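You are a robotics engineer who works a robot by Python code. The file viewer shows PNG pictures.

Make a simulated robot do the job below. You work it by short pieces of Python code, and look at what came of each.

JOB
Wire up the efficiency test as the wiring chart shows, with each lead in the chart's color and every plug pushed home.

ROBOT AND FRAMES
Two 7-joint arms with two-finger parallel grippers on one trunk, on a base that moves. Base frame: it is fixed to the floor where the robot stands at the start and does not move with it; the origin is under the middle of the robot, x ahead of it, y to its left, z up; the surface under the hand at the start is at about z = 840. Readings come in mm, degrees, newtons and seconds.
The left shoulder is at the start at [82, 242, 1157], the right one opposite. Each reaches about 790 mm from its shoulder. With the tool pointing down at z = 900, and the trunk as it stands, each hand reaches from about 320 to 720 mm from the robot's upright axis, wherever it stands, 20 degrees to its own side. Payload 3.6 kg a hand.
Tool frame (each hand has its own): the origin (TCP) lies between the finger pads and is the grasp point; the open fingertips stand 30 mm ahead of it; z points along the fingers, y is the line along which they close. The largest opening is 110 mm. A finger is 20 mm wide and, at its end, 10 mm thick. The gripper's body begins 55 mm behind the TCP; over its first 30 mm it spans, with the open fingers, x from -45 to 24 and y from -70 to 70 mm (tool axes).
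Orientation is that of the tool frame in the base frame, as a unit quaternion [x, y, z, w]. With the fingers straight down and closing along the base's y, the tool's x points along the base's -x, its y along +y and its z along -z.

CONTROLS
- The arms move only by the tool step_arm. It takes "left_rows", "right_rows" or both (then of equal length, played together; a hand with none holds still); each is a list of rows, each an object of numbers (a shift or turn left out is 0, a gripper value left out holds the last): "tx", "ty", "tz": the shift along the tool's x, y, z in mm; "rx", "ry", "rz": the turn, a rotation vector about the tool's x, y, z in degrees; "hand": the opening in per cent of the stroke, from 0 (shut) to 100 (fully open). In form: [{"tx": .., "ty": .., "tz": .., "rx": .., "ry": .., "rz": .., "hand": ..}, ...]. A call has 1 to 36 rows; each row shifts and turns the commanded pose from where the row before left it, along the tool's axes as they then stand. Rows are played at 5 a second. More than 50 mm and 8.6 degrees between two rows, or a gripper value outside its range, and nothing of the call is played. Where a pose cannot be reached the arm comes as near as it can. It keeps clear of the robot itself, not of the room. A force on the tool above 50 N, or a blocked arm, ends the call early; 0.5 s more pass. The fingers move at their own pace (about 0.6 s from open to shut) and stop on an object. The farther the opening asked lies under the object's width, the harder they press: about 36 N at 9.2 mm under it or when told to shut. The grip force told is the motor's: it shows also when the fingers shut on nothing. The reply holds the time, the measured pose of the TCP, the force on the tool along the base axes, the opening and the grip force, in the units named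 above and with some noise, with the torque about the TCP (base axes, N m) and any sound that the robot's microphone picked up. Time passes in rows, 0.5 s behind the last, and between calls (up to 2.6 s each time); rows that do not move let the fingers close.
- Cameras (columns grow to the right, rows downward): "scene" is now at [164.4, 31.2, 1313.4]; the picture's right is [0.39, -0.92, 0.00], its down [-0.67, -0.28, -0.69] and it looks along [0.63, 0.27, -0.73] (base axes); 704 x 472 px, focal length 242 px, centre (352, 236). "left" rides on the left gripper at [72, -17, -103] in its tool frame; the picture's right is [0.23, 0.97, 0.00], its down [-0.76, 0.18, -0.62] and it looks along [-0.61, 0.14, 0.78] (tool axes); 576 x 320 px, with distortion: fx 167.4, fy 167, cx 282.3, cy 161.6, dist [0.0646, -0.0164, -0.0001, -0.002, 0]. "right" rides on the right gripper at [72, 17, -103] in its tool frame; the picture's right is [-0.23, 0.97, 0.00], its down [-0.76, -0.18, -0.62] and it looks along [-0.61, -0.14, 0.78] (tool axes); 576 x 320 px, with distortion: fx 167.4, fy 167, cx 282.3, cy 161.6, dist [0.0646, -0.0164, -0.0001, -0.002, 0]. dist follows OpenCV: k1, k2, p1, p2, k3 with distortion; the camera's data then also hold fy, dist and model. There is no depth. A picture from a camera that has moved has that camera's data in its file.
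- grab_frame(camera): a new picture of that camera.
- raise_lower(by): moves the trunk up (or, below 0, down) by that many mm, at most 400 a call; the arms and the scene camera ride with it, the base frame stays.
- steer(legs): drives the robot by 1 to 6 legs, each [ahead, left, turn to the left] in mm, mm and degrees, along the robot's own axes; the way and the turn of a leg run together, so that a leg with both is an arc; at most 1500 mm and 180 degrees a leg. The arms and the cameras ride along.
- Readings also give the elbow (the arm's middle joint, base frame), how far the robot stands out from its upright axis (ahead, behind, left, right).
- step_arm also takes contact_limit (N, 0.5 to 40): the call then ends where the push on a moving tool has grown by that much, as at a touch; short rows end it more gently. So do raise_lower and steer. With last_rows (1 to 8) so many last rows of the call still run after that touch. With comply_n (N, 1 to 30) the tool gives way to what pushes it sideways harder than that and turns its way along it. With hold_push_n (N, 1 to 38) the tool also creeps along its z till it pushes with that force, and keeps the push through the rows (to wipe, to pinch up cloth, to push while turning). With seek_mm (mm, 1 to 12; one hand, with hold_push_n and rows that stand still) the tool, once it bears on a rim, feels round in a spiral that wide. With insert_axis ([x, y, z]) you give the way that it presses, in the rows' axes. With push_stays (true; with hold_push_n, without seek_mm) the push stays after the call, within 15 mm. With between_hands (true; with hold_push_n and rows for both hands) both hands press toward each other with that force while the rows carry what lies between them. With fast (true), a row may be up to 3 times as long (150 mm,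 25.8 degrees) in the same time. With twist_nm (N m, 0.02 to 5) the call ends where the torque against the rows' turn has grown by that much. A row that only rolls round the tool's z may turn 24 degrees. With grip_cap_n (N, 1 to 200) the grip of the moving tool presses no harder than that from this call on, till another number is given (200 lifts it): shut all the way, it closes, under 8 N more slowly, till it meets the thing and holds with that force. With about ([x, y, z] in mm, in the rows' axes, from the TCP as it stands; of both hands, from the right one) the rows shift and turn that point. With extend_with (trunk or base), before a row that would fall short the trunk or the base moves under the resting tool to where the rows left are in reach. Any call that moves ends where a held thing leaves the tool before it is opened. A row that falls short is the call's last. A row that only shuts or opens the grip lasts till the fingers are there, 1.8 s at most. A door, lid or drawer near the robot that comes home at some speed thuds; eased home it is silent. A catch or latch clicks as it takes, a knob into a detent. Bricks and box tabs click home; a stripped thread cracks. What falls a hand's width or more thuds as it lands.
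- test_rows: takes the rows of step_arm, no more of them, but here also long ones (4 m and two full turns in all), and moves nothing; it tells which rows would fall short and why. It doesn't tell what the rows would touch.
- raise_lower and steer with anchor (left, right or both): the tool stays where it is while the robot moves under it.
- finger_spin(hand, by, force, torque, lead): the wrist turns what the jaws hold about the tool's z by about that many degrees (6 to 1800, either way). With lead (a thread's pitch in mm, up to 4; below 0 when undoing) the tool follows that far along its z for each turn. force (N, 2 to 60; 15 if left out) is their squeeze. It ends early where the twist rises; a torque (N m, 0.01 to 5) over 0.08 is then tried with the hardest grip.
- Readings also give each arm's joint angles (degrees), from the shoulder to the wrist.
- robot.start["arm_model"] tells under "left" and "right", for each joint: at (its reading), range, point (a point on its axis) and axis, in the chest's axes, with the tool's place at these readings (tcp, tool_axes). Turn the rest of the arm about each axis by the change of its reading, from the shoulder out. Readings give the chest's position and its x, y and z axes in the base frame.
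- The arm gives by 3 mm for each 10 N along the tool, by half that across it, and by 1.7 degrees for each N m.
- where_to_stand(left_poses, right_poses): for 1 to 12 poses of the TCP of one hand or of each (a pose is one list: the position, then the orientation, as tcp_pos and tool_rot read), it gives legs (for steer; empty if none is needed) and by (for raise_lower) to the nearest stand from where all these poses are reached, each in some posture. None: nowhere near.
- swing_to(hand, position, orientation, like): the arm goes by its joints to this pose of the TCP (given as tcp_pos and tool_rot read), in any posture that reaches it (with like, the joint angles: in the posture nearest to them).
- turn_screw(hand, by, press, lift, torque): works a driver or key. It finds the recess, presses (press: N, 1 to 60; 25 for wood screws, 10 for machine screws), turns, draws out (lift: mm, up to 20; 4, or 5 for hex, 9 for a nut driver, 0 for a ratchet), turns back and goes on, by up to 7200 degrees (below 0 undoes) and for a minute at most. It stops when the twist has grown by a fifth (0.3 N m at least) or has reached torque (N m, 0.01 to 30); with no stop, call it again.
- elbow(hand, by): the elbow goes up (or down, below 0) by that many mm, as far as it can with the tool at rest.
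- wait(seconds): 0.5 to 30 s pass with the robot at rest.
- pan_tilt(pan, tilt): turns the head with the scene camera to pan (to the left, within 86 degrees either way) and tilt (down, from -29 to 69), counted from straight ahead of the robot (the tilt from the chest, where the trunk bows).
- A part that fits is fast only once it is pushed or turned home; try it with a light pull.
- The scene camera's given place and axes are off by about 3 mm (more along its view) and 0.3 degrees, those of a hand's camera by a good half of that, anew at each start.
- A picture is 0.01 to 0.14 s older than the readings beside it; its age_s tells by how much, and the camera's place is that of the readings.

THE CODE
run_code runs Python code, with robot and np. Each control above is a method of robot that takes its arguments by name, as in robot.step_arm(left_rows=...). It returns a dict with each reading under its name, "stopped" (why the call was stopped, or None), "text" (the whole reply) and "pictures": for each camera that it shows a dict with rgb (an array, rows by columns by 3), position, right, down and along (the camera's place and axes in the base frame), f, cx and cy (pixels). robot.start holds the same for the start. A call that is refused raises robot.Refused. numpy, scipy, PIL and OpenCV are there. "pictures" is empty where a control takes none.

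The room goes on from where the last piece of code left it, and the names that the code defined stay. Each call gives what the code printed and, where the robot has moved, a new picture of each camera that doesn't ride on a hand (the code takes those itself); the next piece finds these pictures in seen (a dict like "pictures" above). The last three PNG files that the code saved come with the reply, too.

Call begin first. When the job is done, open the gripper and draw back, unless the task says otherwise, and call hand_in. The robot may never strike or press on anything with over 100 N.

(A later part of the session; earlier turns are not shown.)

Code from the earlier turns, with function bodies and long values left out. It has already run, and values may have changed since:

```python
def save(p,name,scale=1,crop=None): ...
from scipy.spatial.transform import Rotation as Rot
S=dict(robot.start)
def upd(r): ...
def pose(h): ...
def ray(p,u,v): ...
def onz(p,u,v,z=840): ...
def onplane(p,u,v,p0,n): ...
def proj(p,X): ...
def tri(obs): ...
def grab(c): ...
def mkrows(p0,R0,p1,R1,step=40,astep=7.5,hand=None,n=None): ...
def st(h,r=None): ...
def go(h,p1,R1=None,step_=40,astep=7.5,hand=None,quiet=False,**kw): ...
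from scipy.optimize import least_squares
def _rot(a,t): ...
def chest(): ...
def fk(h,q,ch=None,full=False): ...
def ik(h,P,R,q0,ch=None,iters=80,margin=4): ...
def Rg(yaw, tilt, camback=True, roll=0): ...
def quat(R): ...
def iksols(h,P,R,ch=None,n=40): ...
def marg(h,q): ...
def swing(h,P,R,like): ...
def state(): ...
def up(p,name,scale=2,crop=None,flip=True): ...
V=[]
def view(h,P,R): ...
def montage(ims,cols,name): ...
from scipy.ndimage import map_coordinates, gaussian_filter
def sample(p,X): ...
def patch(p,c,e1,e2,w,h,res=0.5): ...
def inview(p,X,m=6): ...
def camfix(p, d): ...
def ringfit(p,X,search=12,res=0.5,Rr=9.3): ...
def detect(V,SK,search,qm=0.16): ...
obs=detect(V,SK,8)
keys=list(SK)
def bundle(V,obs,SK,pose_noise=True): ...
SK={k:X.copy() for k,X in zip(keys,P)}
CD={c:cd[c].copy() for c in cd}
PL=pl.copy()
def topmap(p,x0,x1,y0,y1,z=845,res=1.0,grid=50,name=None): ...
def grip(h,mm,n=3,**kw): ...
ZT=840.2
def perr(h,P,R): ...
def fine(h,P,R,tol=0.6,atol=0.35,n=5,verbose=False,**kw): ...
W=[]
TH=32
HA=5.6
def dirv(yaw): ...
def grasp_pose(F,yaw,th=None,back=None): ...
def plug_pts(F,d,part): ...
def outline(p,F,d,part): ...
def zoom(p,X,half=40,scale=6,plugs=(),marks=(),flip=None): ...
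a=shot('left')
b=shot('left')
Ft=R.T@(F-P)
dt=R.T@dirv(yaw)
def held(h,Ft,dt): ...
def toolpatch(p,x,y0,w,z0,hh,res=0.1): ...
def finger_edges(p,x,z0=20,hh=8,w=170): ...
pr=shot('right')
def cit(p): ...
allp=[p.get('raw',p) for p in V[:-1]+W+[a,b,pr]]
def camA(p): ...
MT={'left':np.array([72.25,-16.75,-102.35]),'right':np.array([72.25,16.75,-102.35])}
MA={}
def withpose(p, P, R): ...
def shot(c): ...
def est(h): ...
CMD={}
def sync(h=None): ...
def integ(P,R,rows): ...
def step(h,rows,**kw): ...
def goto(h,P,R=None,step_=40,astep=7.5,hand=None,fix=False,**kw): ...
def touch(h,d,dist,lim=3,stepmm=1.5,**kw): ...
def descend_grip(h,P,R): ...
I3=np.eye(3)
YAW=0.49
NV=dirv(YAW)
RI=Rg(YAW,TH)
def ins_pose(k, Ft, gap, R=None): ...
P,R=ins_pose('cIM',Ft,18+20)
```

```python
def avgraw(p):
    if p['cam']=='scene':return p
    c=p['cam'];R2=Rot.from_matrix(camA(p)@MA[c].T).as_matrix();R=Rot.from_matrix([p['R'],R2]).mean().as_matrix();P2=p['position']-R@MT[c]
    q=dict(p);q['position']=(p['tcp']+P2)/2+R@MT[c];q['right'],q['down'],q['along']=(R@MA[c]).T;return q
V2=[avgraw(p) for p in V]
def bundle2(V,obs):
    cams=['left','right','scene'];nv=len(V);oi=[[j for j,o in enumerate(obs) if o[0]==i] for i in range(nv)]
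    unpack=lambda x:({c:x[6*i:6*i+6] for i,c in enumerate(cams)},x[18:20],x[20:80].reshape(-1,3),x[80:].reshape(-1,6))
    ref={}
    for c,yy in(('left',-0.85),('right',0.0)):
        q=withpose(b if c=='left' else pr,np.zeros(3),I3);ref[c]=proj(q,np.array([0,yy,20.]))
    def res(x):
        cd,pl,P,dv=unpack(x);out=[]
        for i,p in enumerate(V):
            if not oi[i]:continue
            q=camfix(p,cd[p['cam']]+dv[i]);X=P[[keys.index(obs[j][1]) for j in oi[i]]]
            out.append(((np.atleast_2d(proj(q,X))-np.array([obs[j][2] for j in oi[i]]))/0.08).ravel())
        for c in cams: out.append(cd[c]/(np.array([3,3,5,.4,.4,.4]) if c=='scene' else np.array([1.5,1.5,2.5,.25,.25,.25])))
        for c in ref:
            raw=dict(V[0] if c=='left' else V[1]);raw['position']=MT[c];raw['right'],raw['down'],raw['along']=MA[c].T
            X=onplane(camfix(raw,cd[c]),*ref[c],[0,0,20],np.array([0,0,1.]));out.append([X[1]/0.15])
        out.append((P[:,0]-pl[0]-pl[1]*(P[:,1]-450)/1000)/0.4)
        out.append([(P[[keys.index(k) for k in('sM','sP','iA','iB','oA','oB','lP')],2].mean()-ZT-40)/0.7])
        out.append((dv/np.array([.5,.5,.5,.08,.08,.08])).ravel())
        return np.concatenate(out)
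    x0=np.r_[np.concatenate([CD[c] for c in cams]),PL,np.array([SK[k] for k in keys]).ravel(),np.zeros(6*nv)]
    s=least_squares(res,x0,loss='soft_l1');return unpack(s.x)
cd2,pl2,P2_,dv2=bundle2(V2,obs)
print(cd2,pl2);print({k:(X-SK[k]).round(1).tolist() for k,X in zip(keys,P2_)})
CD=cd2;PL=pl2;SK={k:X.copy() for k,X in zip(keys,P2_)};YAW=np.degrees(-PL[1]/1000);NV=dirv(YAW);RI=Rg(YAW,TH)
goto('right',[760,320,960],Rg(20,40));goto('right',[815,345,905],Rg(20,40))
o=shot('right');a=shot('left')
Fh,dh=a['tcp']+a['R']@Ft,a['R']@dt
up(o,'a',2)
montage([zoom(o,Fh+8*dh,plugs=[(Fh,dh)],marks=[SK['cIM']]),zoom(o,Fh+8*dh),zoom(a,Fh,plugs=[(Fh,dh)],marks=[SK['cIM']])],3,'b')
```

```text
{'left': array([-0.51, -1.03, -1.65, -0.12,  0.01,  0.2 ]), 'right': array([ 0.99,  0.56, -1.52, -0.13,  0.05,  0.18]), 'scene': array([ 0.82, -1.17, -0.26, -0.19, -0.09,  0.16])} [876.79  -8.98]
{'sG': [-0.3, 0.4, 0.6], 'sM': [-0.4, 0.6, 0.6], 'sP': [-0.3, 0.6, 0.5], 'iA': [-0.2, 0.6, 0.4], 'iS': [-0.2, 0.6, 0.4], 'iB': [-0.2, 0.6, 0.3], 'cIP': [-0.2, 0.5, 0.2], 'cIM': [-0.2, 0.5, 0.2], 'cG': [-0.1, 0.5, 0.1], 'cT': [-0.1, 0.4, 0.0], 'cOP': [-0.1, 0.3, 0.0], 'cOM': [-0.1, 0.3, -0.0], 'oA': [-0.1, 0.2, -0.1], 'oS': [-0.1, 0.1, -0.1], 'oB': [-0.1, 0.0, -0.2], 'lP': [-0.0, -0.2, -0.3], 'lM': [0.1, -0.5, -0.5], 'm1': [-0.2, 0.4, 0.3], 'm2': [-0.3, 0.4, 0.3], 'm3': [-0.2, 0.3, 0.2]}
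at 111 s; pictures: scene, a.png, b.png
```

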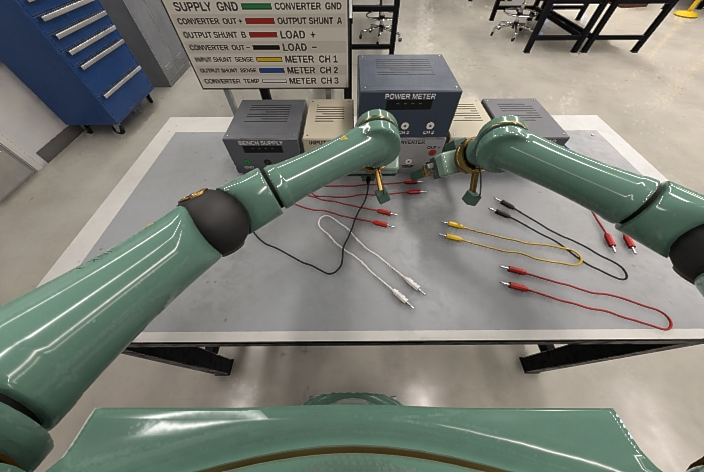

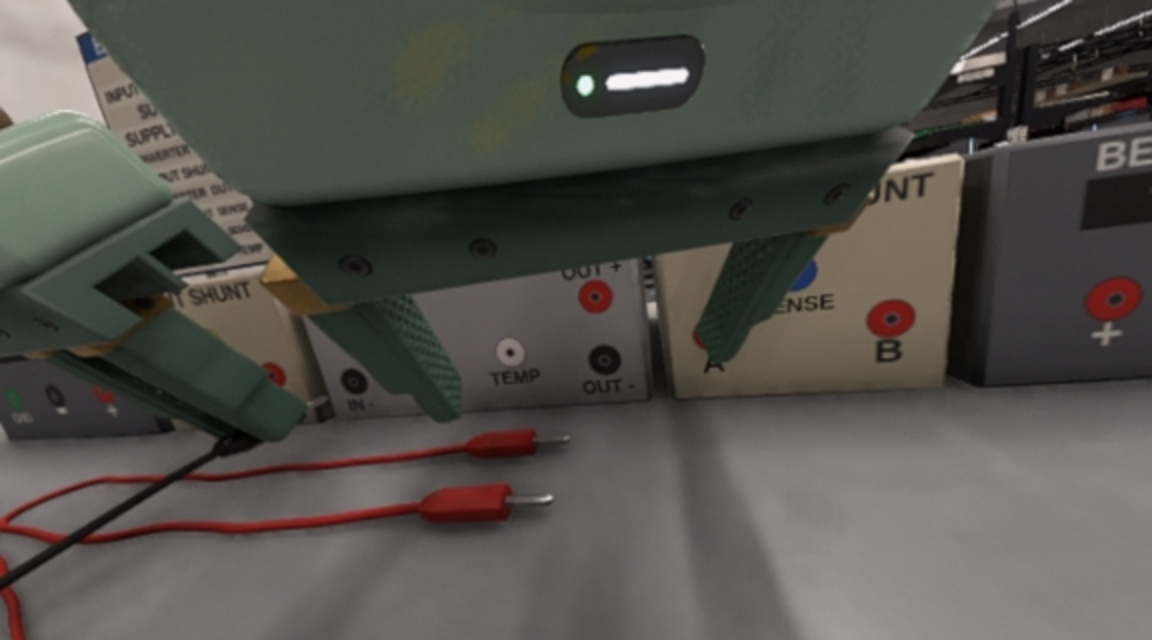

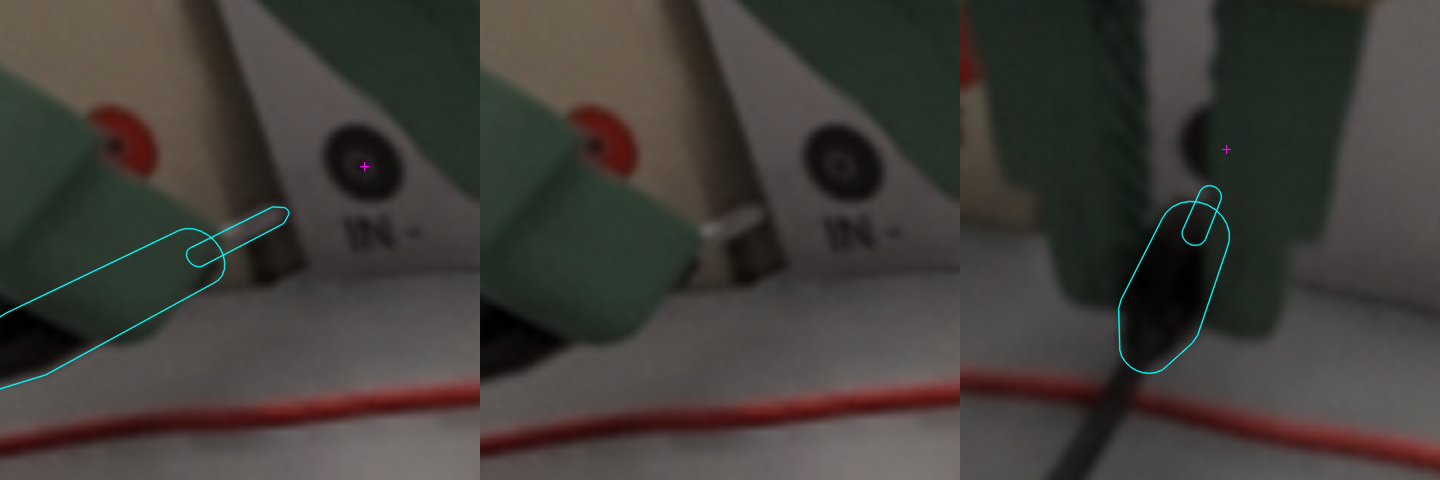

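```python
USED=set()
def locate(p,verbose=False):
    ob=[]
    for k,X in SK.items():
        if k in USED or not inview(p,X):continue
        d=X-p['position']
        if d[0]/np.linalg.norm(d)<0.45 or np.linalg.norm(d)>380:continue
        f=ringfit(p,X,3)
        if f and f['q']<0.13 and 8.6<f['r']<10.1: ob.append((k,f['uv']))
    if not ob: 
        if verbose:print('no sockets seen')
        return p
    X=np.array([SK[k] for k,_ in ob]);uv=np.array([u for _,u in ob])
    f=lambda d:np.r_[(np.atleast_2d(proj(camfix(p,d),X))-uv).ravel()/0.2,d/np.array([.7,.7,.7,.08,.08,.08])]
    s=least_squares(f,np.zeros(6),loss='soft_l1');q=camfix(p,s.x)
    dR=camA(q)@camA(p).T;q['R']=dR@p['R'];q['tcp']=q['position']+dR@(p['tcp']-p['position'])
    if verbose:print('located by',[k for k,_ in ob],'shift',q['tcp']-p['tcp'],'res',np.abs(s.fun[:-6]).max().round(1)*.2)
    return q
def tiperr(h,k,Ft,dt,verbose=True):
    a=locate(shot(h),verbose);T=a['tcp']+a['R']@(Ft+17.7*dt);e=SK[k]-T;gap=e@NV
    return e-gap*NV,gap,a
e,gap,a=tiperr('left','cIM',Ft,dt);print(e,gap)
goto('left',CMD['left'][0]+e+(gap-4)*NV,RI,step_=5)
e,gap,a=tiperr('left','cIM',Ft,dt);print(e,gap)
goto('left',CMD['left'][0]+e,RI)
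e,gap,a=tiperr('left','cIM',Ft,dt);print(e,gap)
o1=locate(shot('right'),True);Fh,dh=a['tcp']+a['R']@Ft,a['R']@dt
z1=zoom(o1,SK['cIM']-10*NV,plugs=[(Fh,dh)],marks=[SK['cIM']])
r=touch('left',NV,gap+19,lim=4,stepmm=1);st('left');print(r['text'].split('\n')[-3:])
e,gap,a=tiperr('left','cIM',Ft,dt);print(e,gap)
o2=shot('right')
montage([z1,zoom(o1,SK['cIM']-10*NV),zoom(o2,SK['cIM']-10*NV)],3,'b')
```

```text
located by ['sM', 'sP', 'iA', 'cG', 'cOP'] shift [-0.75 -0.26 -0.18] res 0.08000000000000002
[-0.01  0.62  0.86] 20.604531297323078
located by ['sM', 'sP', 'iA', 'iB', 'cG', 'cOP', 'm3'] shift [ 0.51 -0.4  -0.72] res 0.12
[ 0.   -0.38  0.29] 3.7306430321486497
located by ['sM', 'sP', 'iA', 'iB', 'cG', 'cOP', 'm3'] shift [ 0.55 -0.33 -0.69] res 0.12
[ 0.   -0.51  0.21] 3.5826150955269136
located by ['cIM', 'cOP', 'cOM', 'oB', 'lP'] shift [ 0.76  0.52 -0.74] res 0.04000000000000001
left pos [837.7, 519.1, 894.9] q [-0.005, 0.962, 0.002, 0.273] F [0.2, 1.3, 0.3] M [0.02, -0.05, 0.0] gap 10.7 gf 35.6 stop: stopped in row 14 (left hand): the force on the tool changed by as much as was asked; the commanded pose now lies on the row's line, as far along as the tool got
['chest axes: [[0.9852, 0.0029, -0.1716], [-0.0029, 1.0, 0.0001], [0.1716, 0.0004, 0.9852]]', 'head pan, tilt: [0.1, 55.0]', "stopped in row 14 (left hand): the force on the tool changed by as much as was asked; the commanded pose now lies on the row's line, as far along as the tool got"]
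located by ['sM', 'sP', 'iA', 'iB', 'cG', 'cOP', 'm3'] shift [-1.13  0.02  0.04] res 0.13999999999999999
[-0.    0.26  0.33] -7.270125734878276
at 116 s; pictures: scene, b.png
```

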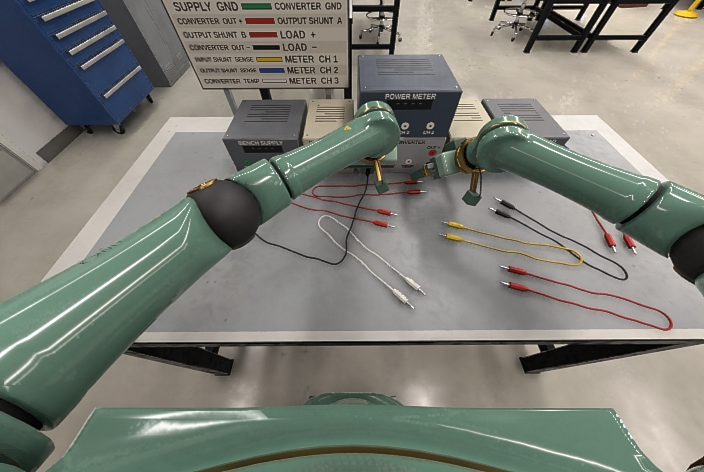

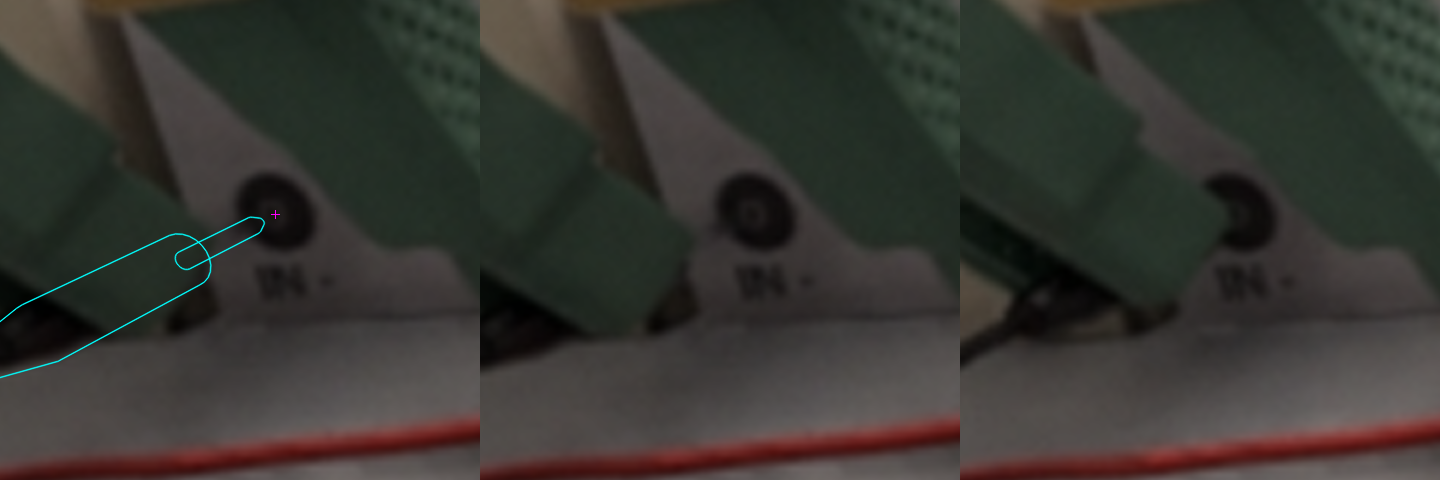

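```python
for i in range(9):
    p0,R0=CMD['left']
    r=step('left',mkrows(p0,R0,p0+2*NV,R0,step=1)+[{}]*3)
    e,gap,a=tiperr('left','cIM',Ft,dt,False)
    print(i,'depth %.1f'%-gap,e,S['left_contact_force'],S['left_moment'],S['left_finger_gap'],[l for l in r['text'].split('\n') if 'sound' in l or 'click' in l or 'heard' in l],r['stopped'])
    if S['left_contact_force'][0]<-18 or -gap>19.5 or r['stopped']: break
o2=shot('right');Fh,dh=a['tcp']+a['R']@Ft,a['R']@dt
montage([zoom(o2,SK['cIM']-10*NV,plugs=[(SK['cIM'],NV)]),zoom(o2,SK['cIM']-10*NV),zoom(a,Fh,plugs=[(Fh,dh)])],3,'b')
```

```text
0 depth 7.3 [-0.    0.25  0.38] [-1.7, 1.7, 2.2] [0.01, -0.07, 0.01] 10.7 [] None
1 depth 8.9 [-0.    0.16  0.4 ] [-3.1, 1.1, 1.4] [0.01, 0.0, 0.03] 10.7 [] None
2 depth 11.5 [-0.    0.21  0.35] [-5.5, 1.4, 1.7] [0.03, 0.03, 0.02] 10.7 [] None
3 depth 12.3 [-0.    0.18  0.34] [-5.6, 1.2, 1.4] [0.04, 0.03, 0.02] 10.7 [] None
4 depth 13.5 [-0.    0.15  0.35] [-9.6, 1.6, 2.9] [0.05, 0.18, 0.08] 10.7 [] None
5 depth 16.5 [-0.    0.19  0.38] [-8.0, 1.4, 1.4] [0.06, 0.13, 0.08] 10.7 ['heard: snap'] None
6 depth 17.8 [-0.    0.17  0.42] [-10.5, 2.6, 1.7] [0.06, 0.17, 0.07] 10.7 [] None
7 depth 17.8 [-0.    0.19  0.49] [-17.5, 2.9, 0.3] [0.08, 0.35, 0.11] 10.7 [] None
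8 depth 17.9 [-0.    0.18  0.54] [-26.2, 5.8, 1.6] [0.17, 0.46, 0.19] 10.7 [] None
at 127 s; pictures: scene, b.png
```

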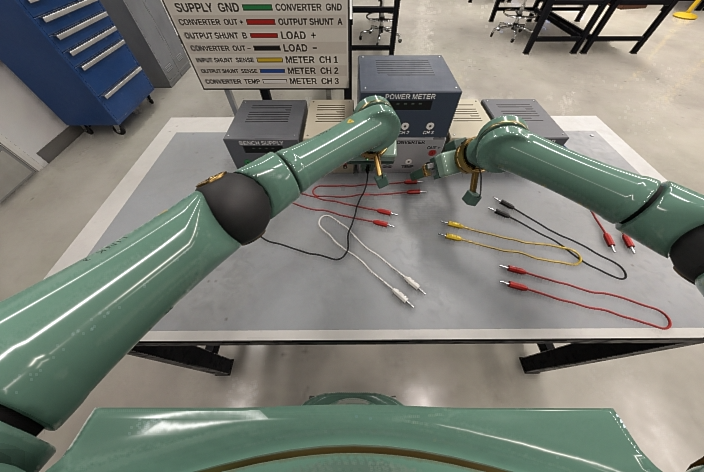

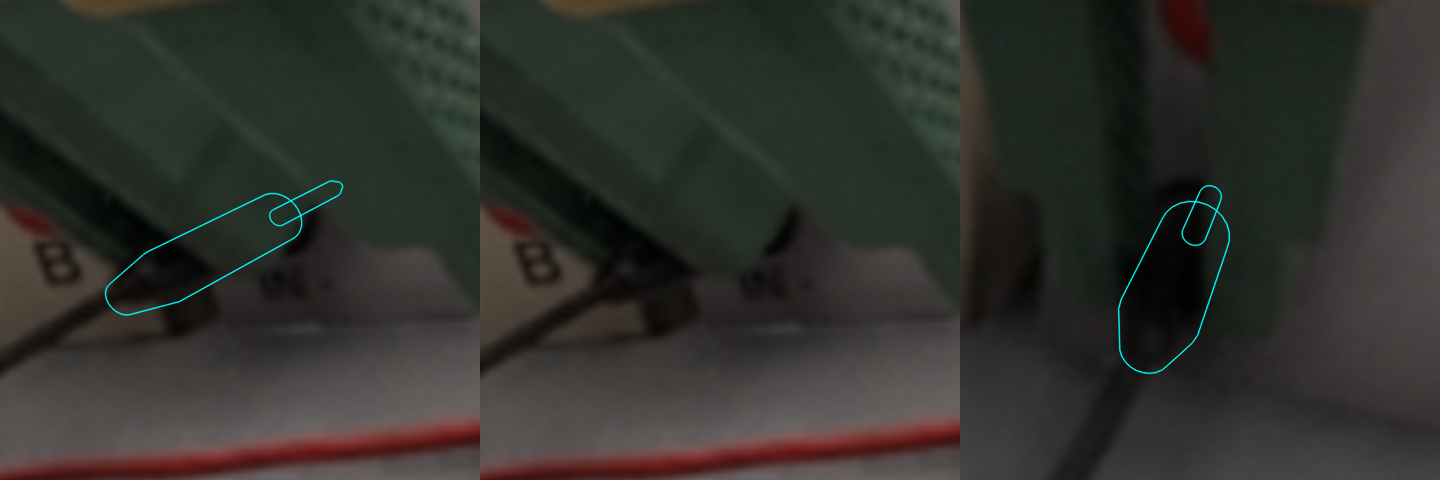

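```python
def release(h,opening=22):
    for i in range(3):
        f=-np.array(S[h+'_contact_force'])@NV
        if f<9: break
        p0,R0=CMD[h];step(h,mkrows(p0,R0,p0-NV*min(5,(f-6)/4.2),R0,step=2)+[{}]*2)
    grip(h,opening,3)
    p0,R0=CMD[h]
    goto(h,p0-NV*8+[0,0,12],R0,step_=5);goto(h,p0-NV*45+[0,0,55],R0,step_=15)
release('left');USED.add('cIM');st('left')
o2=locate(shot('right'));a=locate(shot('left'))
montage([zoom(o2,SK['cIM']-10*NV,plugs=[(SK['cIM'],NV)]),zoom(o2,SK['cIM']-10*NV),zoom(a,SK['cIM']-10*NV,plugs=[(SK['cIM'],NV)])],3,'b')
goto('right',[720,250,1040],Rg(0,32));goto('left',[700,860,1000],Rg(0,32))
ps=shot('scene');topmap(ps,450,900,350,950,res=0.8,name='a')
```

```text
left pos [802.6, 519.3, 949.9] q [-0.006, 0.962, 0.001, 0.275] F [-0.5, -0.2, 1.3] M [0.0, 0.01, 0.02] gap 21.8 gf 0.0 stop: None
at 137 s; pictures: scene, b.png, a.png
```

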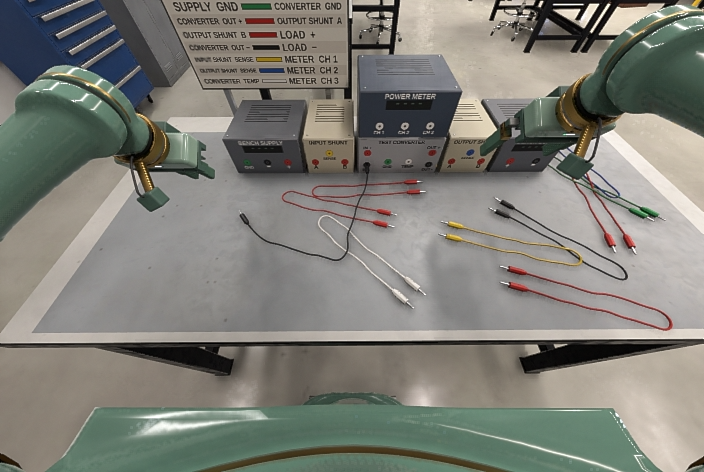

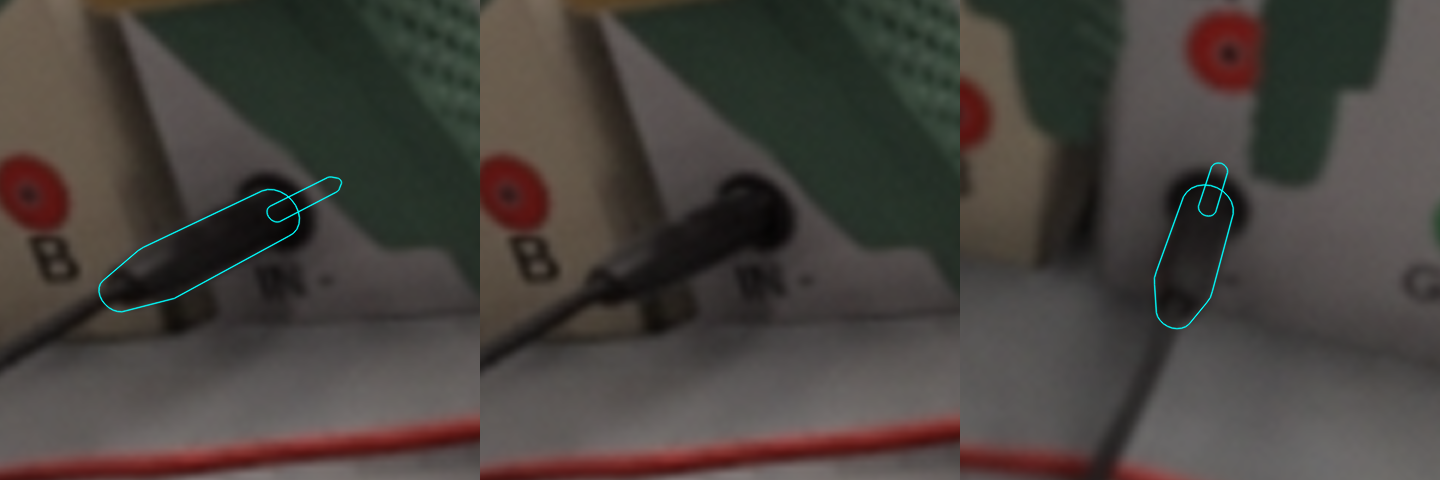

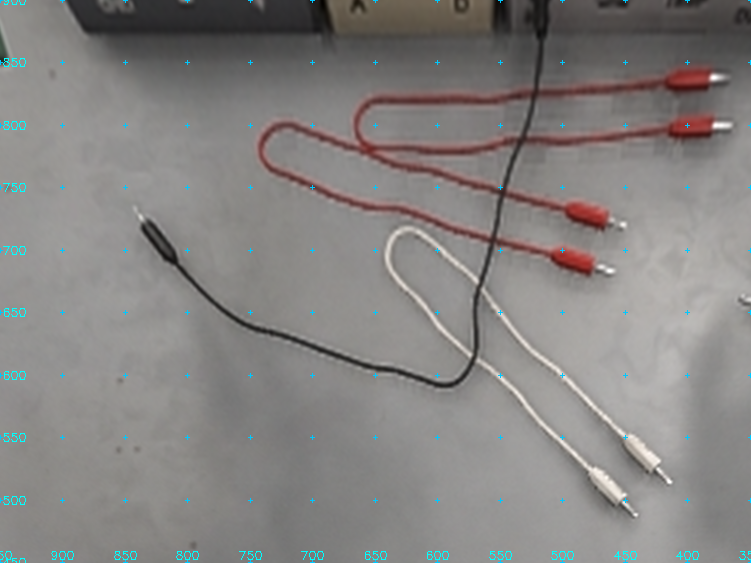

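```python
from scipy.optimize import minimize
def edge_score(p,F,d,part,off=0.9):
    o=outline(p,F,d,part).astype(float);n=len(o);e=np.roll(o,-1,0)-o;L=np.linalg.norm(e,axis=1);c=o.mean(0)
    cs=np.r_[0,np.cumsum(L)];t=np.linspace(0,cs[-1],70,endpoint=False);i=np.clip(np.searchsorted(cs,t,'right')-1,0,n-1)
    pts=o[i]+e[i]*((t-cs[i])/np.maximum(L[i],1e-9))[:,None];nr=np.stack([e[i,1],-e[i,0]],1)/np.maximum(L[i],1e-9)[:,None]
    nr*=np.sign(((pts-c)*nr).sum(1))[:,None]
    if 'fl' not in p: p['fl']=p['rgb'].astype(np.float32)
    g=lambda q:np.stack([map_coordinates(p['fl'][...,k],[q[:,1],q[:,0]],order=1,mode='nearest') for k in range(3)],1)
    return g(pts-off*nr),g(pts+off*nr)
COL={'red':np.array([1,-.5,-.5]),'green':np.array([-1,1,-.1]),'blue':np.array([-1,-.1,1.1]),'yellow':np.array([.6,.4,-1]),'black':np.array([-.33,-.33,-.33]),'white':np.array([.4,.33,.27])}
def cscore(p,F,d,col):
    i,o=edge_score(p,F,d,'body');v=(i-o)@COL[col];return np.mean(np.sign(v)*np.sqrt(np.abs(v)+4)-2*np.sign(v))
def fitplug(pics,F,yaw,col,rng_=6,ryaw=8,fitz=False):
    F=np.array([F[0],F[1],ZT+HA]);d0=dirv(yaw);n0=dirv(yaw+90);M=F-17*d0
    def pos(x):
        d=dirv(yaw+x[2]);return M+x[0]*d0+x[1]*n0+17*d+np.array([0,0,x[3] if fitz else 0]),d
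    f=lambda x:-sum(cscore(p,*pos(x),col) for p in pics)
    g=[(f([a,b,c,0]),a,b,c) for a in np.arange(-rng_,rng_+.1,2) for b in np.arange(-rng_,rng_+.1,1.5) for c in(-ryaw,0,ryaw)]
    x0=np.r_[min(g)[1:],0][:4 if fitz else 3];n=len(x0)
    s=minimize(f,x0,method='Nelder-Mead',options=dict(initial_simplex=np.vstack([x0,x0+np.diag([1.5,1,4,1][:n])]),xatol=.05,fatol=1e-3))
    Fn,d=pos(s.x);return Fn,yaw+s.x[2],-s.fun/len(pics)
def hover(h,F,yaw,col,opening=32,th=None,name='a',extra=()):
    P,R=grasp_pose(F,yaw,th)
    if not goto(h,P+[0,0,75]+20*dirv(yaw),R,hand=opening/1.1): return None
    a=shot(h);F1,y1,s1=fitplug([a],F,yaw,col)
    P,R=grasp_pose(F1,y1,th)
    if not goto(h,P+[0,0,30],R,step_=20): return None
    b=shot(h);F2,y2,s2=fitplug([a,b]+list(extra),F1,y1,col,2,3)
    print('plug',np.array(F),yaw,'->',F1,round(y1,1),'->',F2,round(y2,1),'score %.1f'%s2)
    montage([zoom(p,F2-10*dirv(y2),half=45,scale=4,plugs=[(F2,dirv(y2))]) for p in(a,b)],2,name)
    return F2,y2
def pick(h,F,yaw,th=None,lift=35):
    P,R=grasp_pose(F,yaw,th)
    Pg,Rgp=descend_grip(h,P,R)
    Fz=np.array([F[0],F[1],ZT+HA]);Ft=Rgp.T@(Fz-Pg);Ft[1]=0;dt=R.T@dirv(yaw);dt[1]=0
    print('touch offset',Pg-P,'Ft',Ft)
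    Ft0=R.T@(Fz-P);Ft=Ft0+dt*((Ft-Ft0)@dt)
    goto(h,Pg+[0,0,lift],R,step_=10)
    return Ft,dt
F,yaw=hover('left',(721,833),36,'black')
```

```text
plug [721 833] 36 -> [717.47 832.37 845.8 ] 38.9 -> [716.81 832.57 845.8 ] 38.7 score 3.8
at 140 s; pictures: scene, a.png
```

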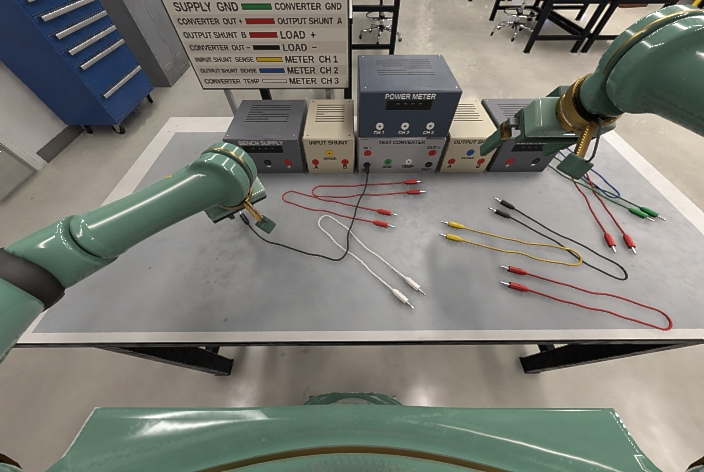

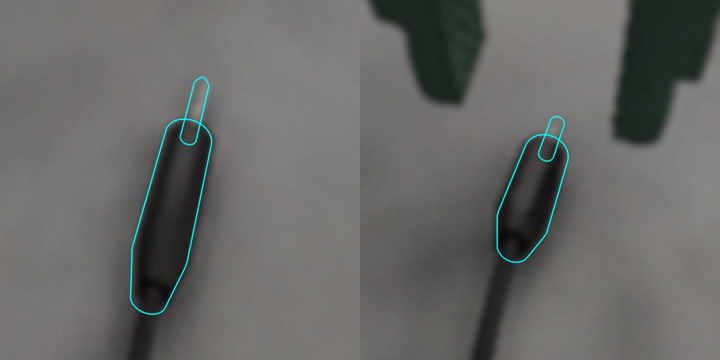

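```python
def heard(r): return [l for l in r['text'].split('\n') if l.startswith('heard')]
def approach(h,k,Ft,dt,R=None,via=True):
    R=RI if R is None else R
    P,_=ins_pose(k,Ft,38,R)
    if via and not goto(h,P+[-15,0,25],R,step_=22): return False
    return goto(h,P,R,step_=15)
def handview(h,Ft,dt,name=None):
    a=shot(h);Fh,dh=a['tcp']+a['R']@Ft,a['R']@dt
    im=zoom(a,Fh-10*dh,half=30,scale=6,plugs=[(Fh,dh)])
    if name: im.save(name+'.png')
    return im
def insert(h,k,Ft,dt,R=None,dz=0,dy=0):
    R=RI if R is None else R;off=np.array([0,dy,dz])
    if S[h+'_finger_gap']<8 or S[h+'_finger_gap']>13: print('odd gap',S[h+'_finger_gap']);return False
    e,gap,a=tiperr(h,k,Ft,dt,False)
    goto(h,CMD[h][0]+e+off+(gap-5)*NV,R,step_=5,contact_limit=5)
    for i in range(3):
        e,gap,a=tiperr(h,k,Ft,dt,i==0)
        if np.linalg.norm(e+off)<0.55:break
        goto(h,CMD[h][0]+e+off,R)
    print('aligned',e,'gap %.1f'%gap)
    r=touch(h,NV,gap+7,lim=5,stepmm=1.2)
    e,gap,a=tiperr(h,k,Ft,dt,False);print('entry depth %.1f'%-gap,e,S[h+'_contact_force'],bool(r['stopped']),heard(r))
    if -gap<4: print('NOT IN');return False
    return push(h,k,Ft,dt)
def push(h,k,Ft,dt):
    snap=False;last=-99
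    for i in range(14):
        f=-np.array(S[h+'_contact_force'])@NV
        p0,R0=CMD[h];r=step(h,mkrows(p0,R0,p0+(3 if (f<8.5 and not snap) else 1.5)*NV,R0,step=1)+[{}]*2)
        e,gap,a=tiperr(h,k,Ft,dt,False);f=-np.array(S[h+'_contact_force'])@NV
        snap|=any('snap' in s for s in heard(r))
        print('  d %.1f F %.1f'%(-gap,f),*heard(r),end=';')
        if r['stopped'] or f>23 or -gap>24 or (f>16 and snap and -gap-last<0.4): break
        last=-gap
    print();print(k,'snap',snap,'depth %.1f'%-gap,e,S[h+'_contact_force'],r['stopped'])
    return snap and f>14
def finish(h,k,name='b',opening=22):
    release(h,opening);USED.add(k)
    a=locate(shot(h));return zoom(a,SK[k]-12*NV,half=30,scale=6,plugs=[(SK[k],NV)])
Ft,dt=pick('left',F,yaw)
approach('left','sM',Ft,dt);i1=handview('left',Ft,dt)
if insert('left','sM',Ft,dt):
    i2=finish('left','sM');montage([i1,i2],2,'b')
else: montage([i1,handview('left',Ft,dt)],2,'b')
```

```text
left pos [693.3, 814.7, 871.5] q [-0.32, 0.907, 0.092, 0.259] F [-1.3, -0.6, 1.6] M [0.03, 0.03, 0.01] gap 10.3 gf 36.6 stop: None
touch offset [ 1.18  1.6  -0.21] Ft [-10.18   0.    35.69]
located by ['sP', 'iA', 'iB'] shift [-0.16 -0.64 -0.55] res 0.06
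aligned [ 0.   -0.05 -0.17] gap 5.4
entry depth 5.2 [-0.    0.18  0.8 ] [-3.5, 0.8, -2.2] False []
  d 8.6 F 2.6;  d 11.2 F 4.8;  d 12.7 F 8.4;  d 14.9 F 7.9;  d 17.4 F 10.7 heard: snap;  d 17.4 F 13.9;  d 17.3 F 18.8;
sM snap True depth 17.3 [-0.    0.11  0.72] [-18.8, 1.8, -3.3] None
at 165 s; pictures: scene, b.png
```

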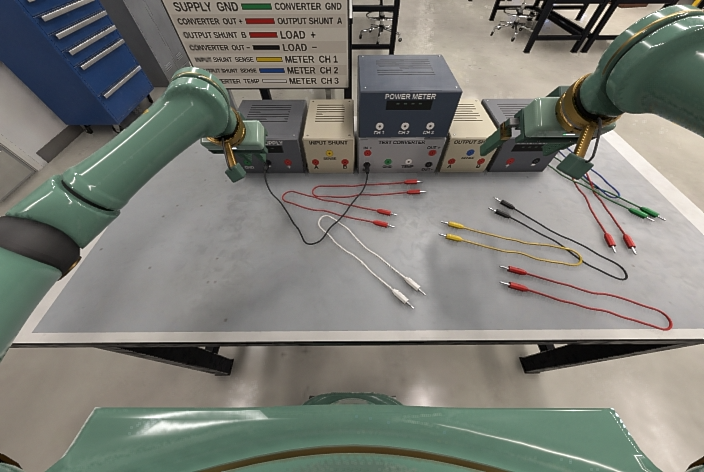

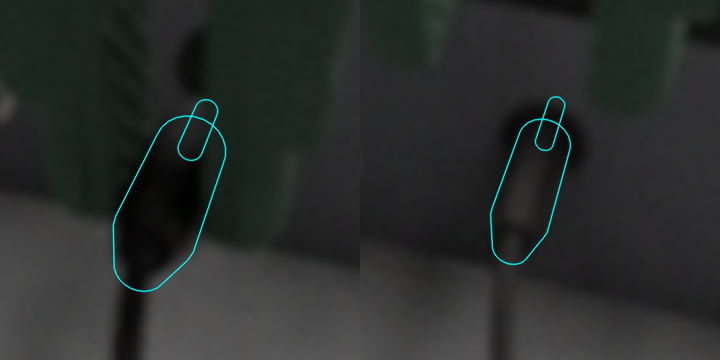

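```python
def drive(x=None,y=None,hd=0,**kw):
    bx,by,bh=S['robot x, y, heading'];c,C=chest();bh=np.degrees(np.arctan2(C[1,0],C[0,0]))
    dx=0 if x is None else x-bx;dy=0 if y is None else y-by
    a=np.radians(bh);leg=[float(np.cos(a)*dx+np.sin(a)*dy),float(-np.sin(a)*dx+np.cos(a)*dy),float(hd-bh) if abs(hd-bh)>0.7 else 0.]
    r=upd(robot.steer(legs=[leg],**kw));state();sync();print('base',S['robot x, y, heading'],r['stopped'],heard(r));return r
def park(h,z=1060):
    bx,by,_=S['robot x, y, heading'];p0,R0=CMD[h]
    if p0[2]<z-40: goto(h,[p0[0]-(20 if p0[0]>780 else 0),p0[1],min(z,p0[2]+80)],R0)
    return goto(h,[bx+500,by+(340 if h=='left' else -340),z],Rg(0,32))
park('left');park('right')
drive(170,200)
ps=shot('scene');topmap(ps,420,1100,-300,700,res=0.75,name='a')
```

```text
base [167.0, 194.0, 0.2] None []
at 172 s; pictures: scene, a.png
```

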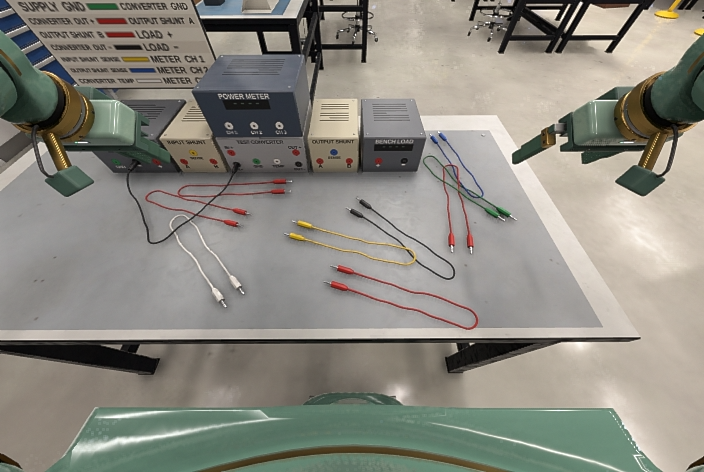

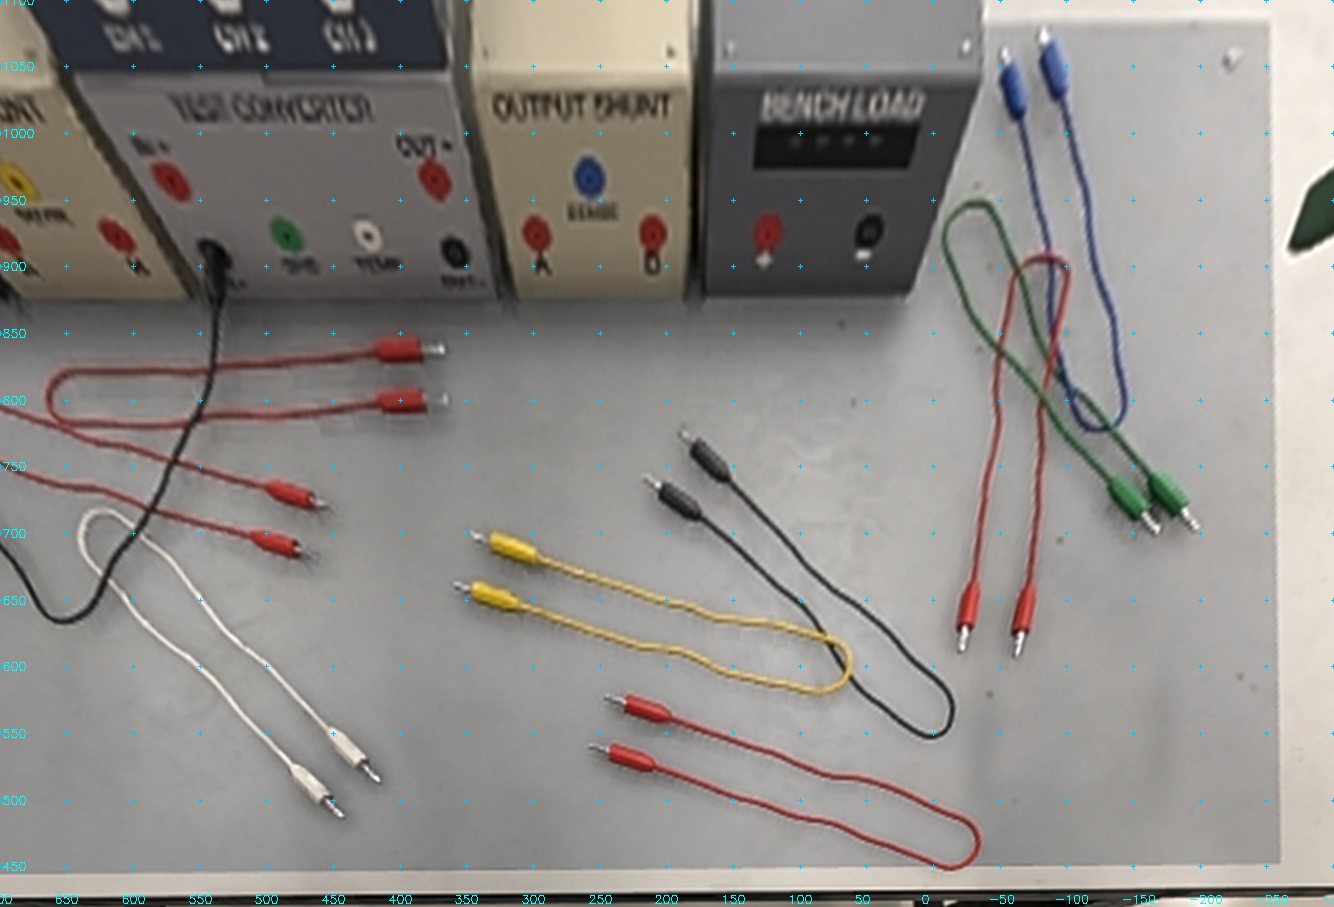

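```python
def trial(h,way):
    p,R=CMD[h];rows=[]
    for P,Rn in way:
        rows+=mkrows(p,R,P,Rn,step=150,astep=30);p,R=np.array(P,float),Rn
    r=robot.test_rows(**{h+'_rows':rows[:36]});return r['text']
goto('left',[650,640,1060],Rg(0,32))
P,R=grasp_pose((659,346),72)
print(trial('right',[(P+[0,0,100],R),(P,R)]))
goto('right',P+[0,0,110],R)
F,yaw=hover('right',(659,346),72,'yellow');print(S['right_joint angles'])
```

```text
every row is in reach
plug [659 346] 72 -> [655.11 345.   845.8 ] 72.2 -> [655.42 345.07 845.8 ] 71.8 score 5.3
[74.4, 7.9, -77.7, 92.7, 82.6, -79.2, 31.1]
at 178 s; pictures: scene, a.png
```

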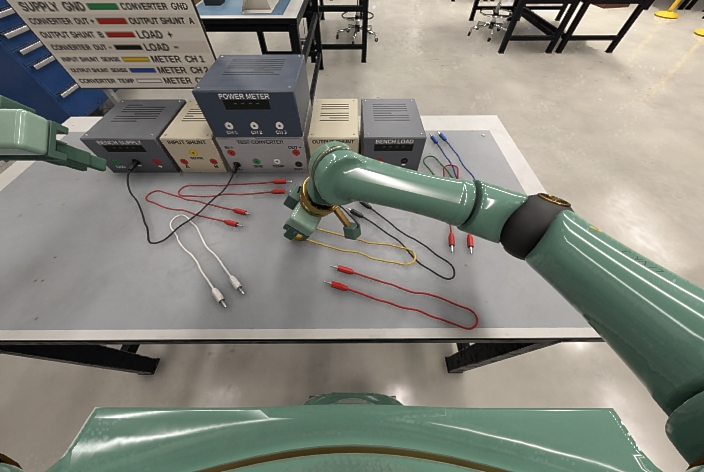

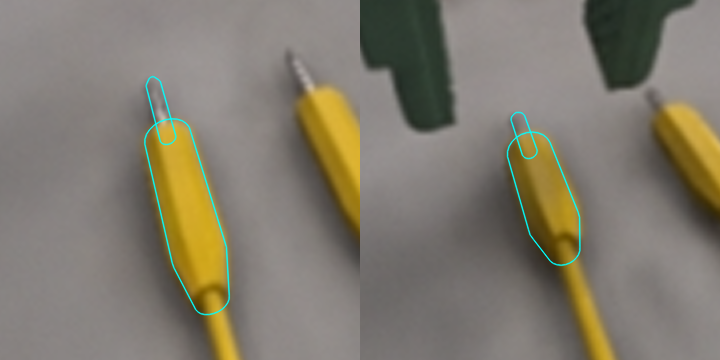

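```python
def trunk(by,**kw):
    r=upd(robot.raise_lower(by=float(by),**kw));state();sync();print('chest',S['chest position'],S['chest axes'][0],r['stopped'],heard(r));return r
Ft,dt=pick('right',F,yaw)
goto('right',[660,350,1120],step_=20);st('right')
trunk(380);st('right')
ps=shot('scene');up(ps,'a',2)
```

```text
right pos [644.8, 317.3, 870.9] q [-0.562, 0.779, 0.162, 0.225] F [-0.4, 0.8, 1.6] M [0.01, 0.02, 0.0] gap 10.8 gf 36.0 stop: None
touch offset [-1.01  0.12  0.2 ] Ft [-11.56   0.    37.23]
right pos [661.2, 352.2, 1118.6] q [-0.566, 0.778, 0.163, 0.219] F [0.4, -0.3, -0.8] M [0.03, 0.0, 0.01] gap 10.8 gf 35.8 stop: None
chest [171.9, 197.9, 1542.9] [1.0, 0.0044, -0.0031] None []
right pos [661.2, 350.9, 1499.7] q [-0.565, 0.778, 0.161, 0.223] F [-1.1, 1.1, -0.3] M [-0.01, 0.01, -0.04] gap 10.8 gf 36.1 stop: None
at 193 s; pictures: scene, a.png
```

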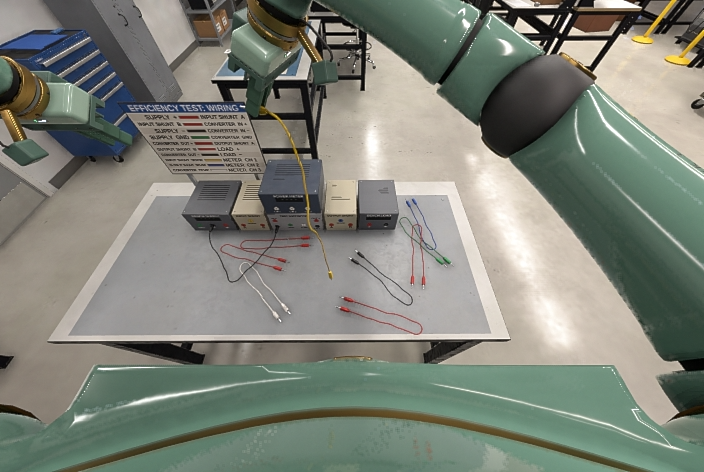

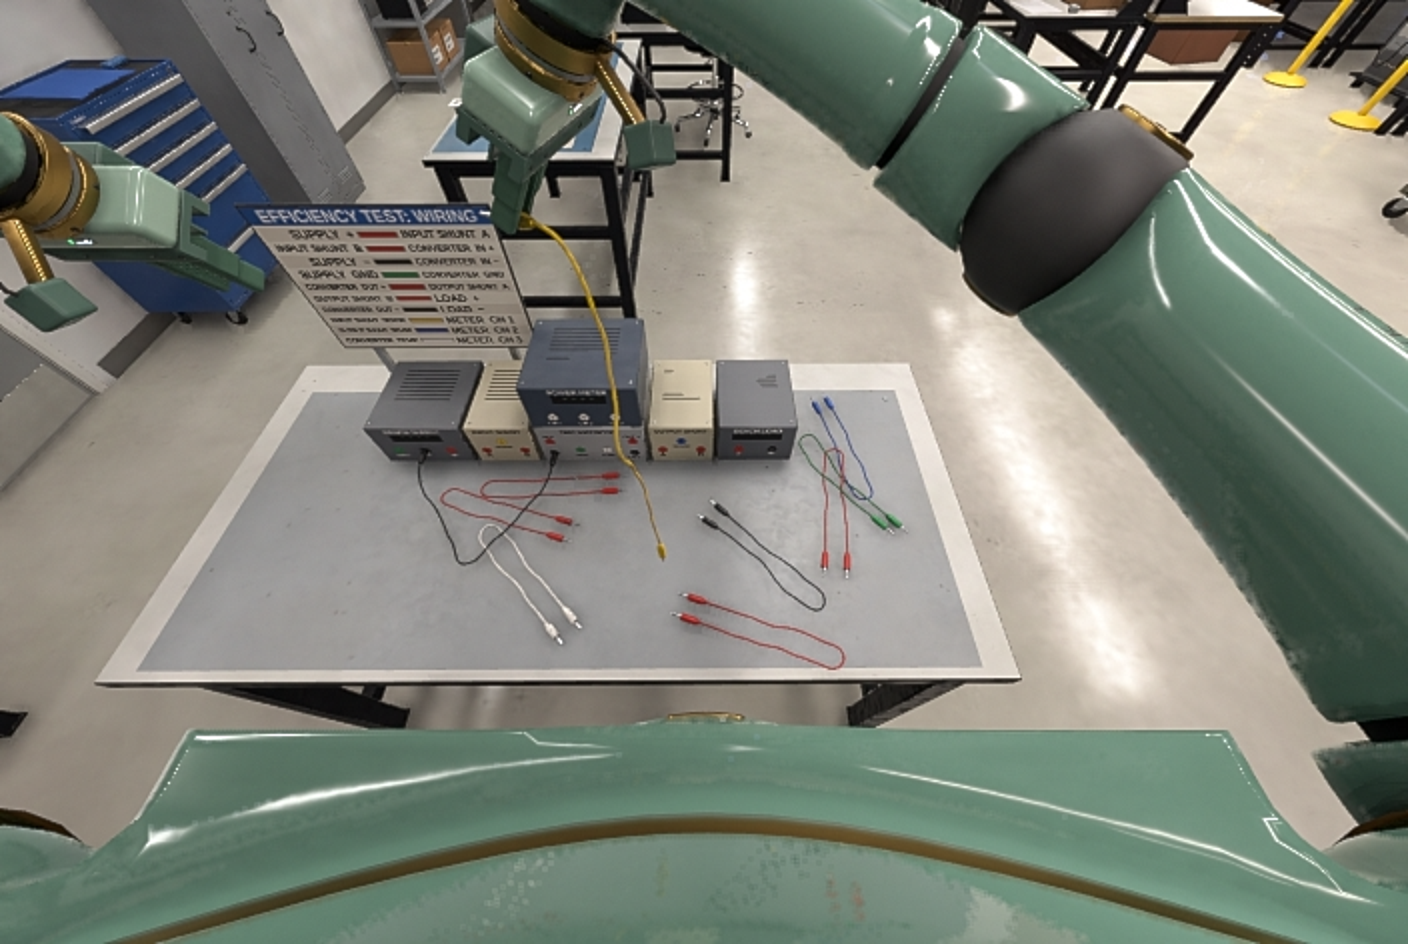

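```python
def colpts(p,col,thr):
    im=p['rgb'].astype(float);v=im@COL[col];return v>thr
print([onz(ps,331.5,279,z).round() for z in(880,910,940)])
drive(170,780)
goto('right',[560,780,1500],Rg(72,32),step_=15)
state();robot.wait(seconds=2)
ps=shot('scene');a=shot('right');up(ps,'a',1.5);up(a,'b',1.5)
```

```text
[array([629., 276., 880.]), array([615., 273., 910.]), array([601., 270., 940.])]
base [169.9, 772.7, 0.9] None []
at 208 s; pictures: scene, a.png, b.png
```

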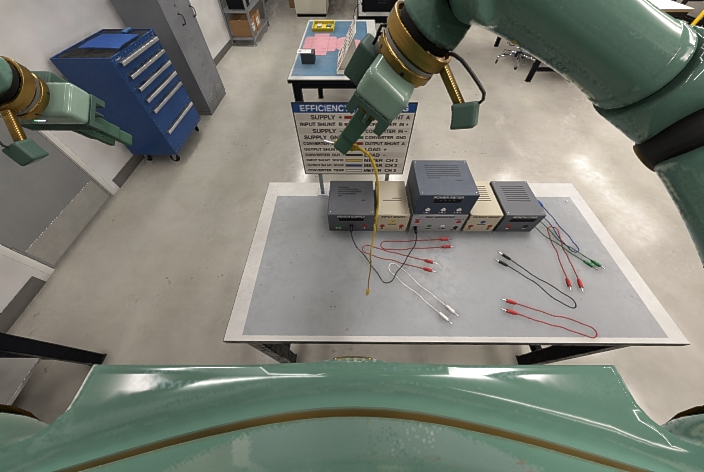

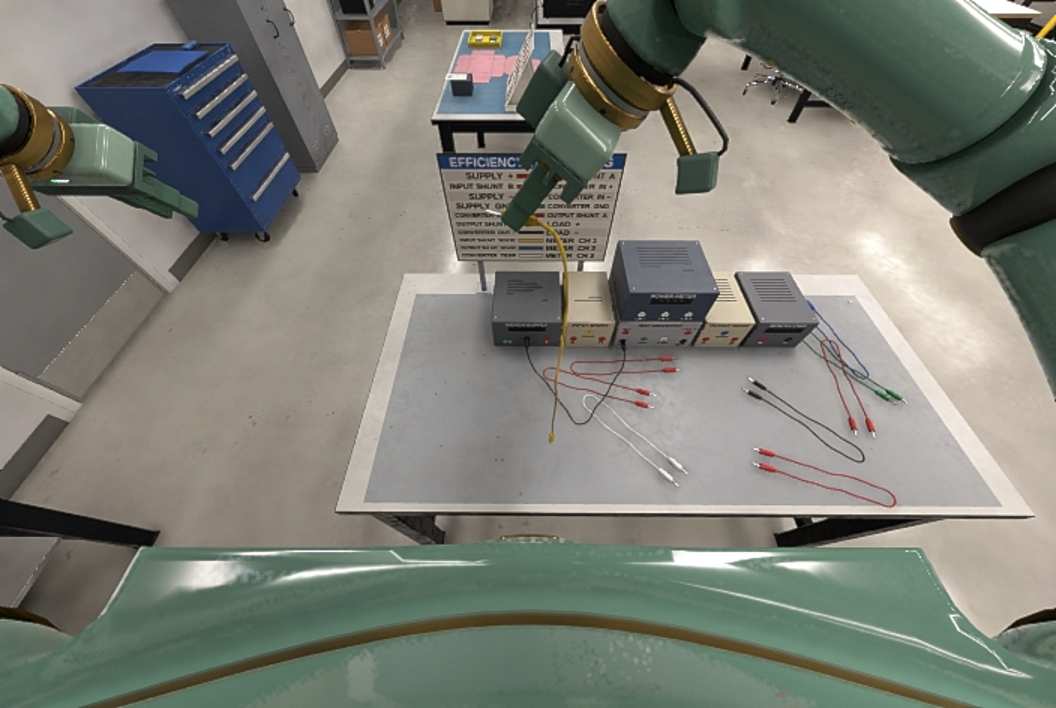

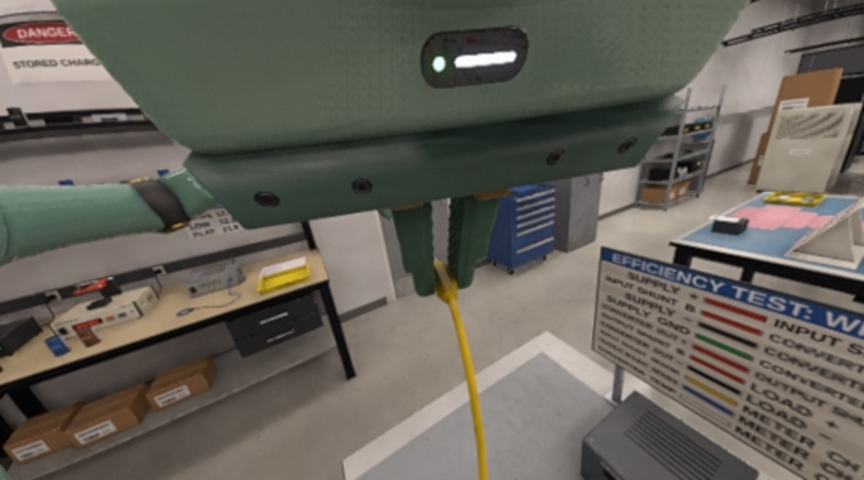

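```python
goto('left',[600,1290,1440],Rg(20,32))
trunk(-70)
goto('right',[555,800,1410],step_=10)
goto('right',[545,880,1360],step_=12)
goto('right',[545,1000,1230],step_=15)
ps1=shot('scene')
trunk(-100)
goto('right',[600,1020,1130],Rg(50,32),step_=15)
trunk(-100)
goto('right',[660,1000,1030],Rg(30,32),step_=15)
trunk(-110)
ps=shot('scene');st('right')
montage([up(ps1,None,1),up(ps,None,1)],2,'a')
```

```text
chest [175.0, 774.3, 1469.8] [0.9998, 0.0149, -0.0093] None []
chest [183.8, 774.2, 1373.7] [0.9994, 0.0149, -0.0322] None []
chest [202.1, 774.4, 1270.7] [0.9964, 0.0148, -0.0831] None []
chest [233.6, 774.7, 1161.8] [0.9852, 0.0146, -0.1707] None []
right pos [660.5, 1000.7, 919.9] q [-0.248, 0.928, 0.071, 0.268] F [0.0, 0.5, -0.5] M [-0.01, 0.02, 0.02] gap 10.8 gf 35.8 stop: None
at 227 s; pictures: scene, a.png
```

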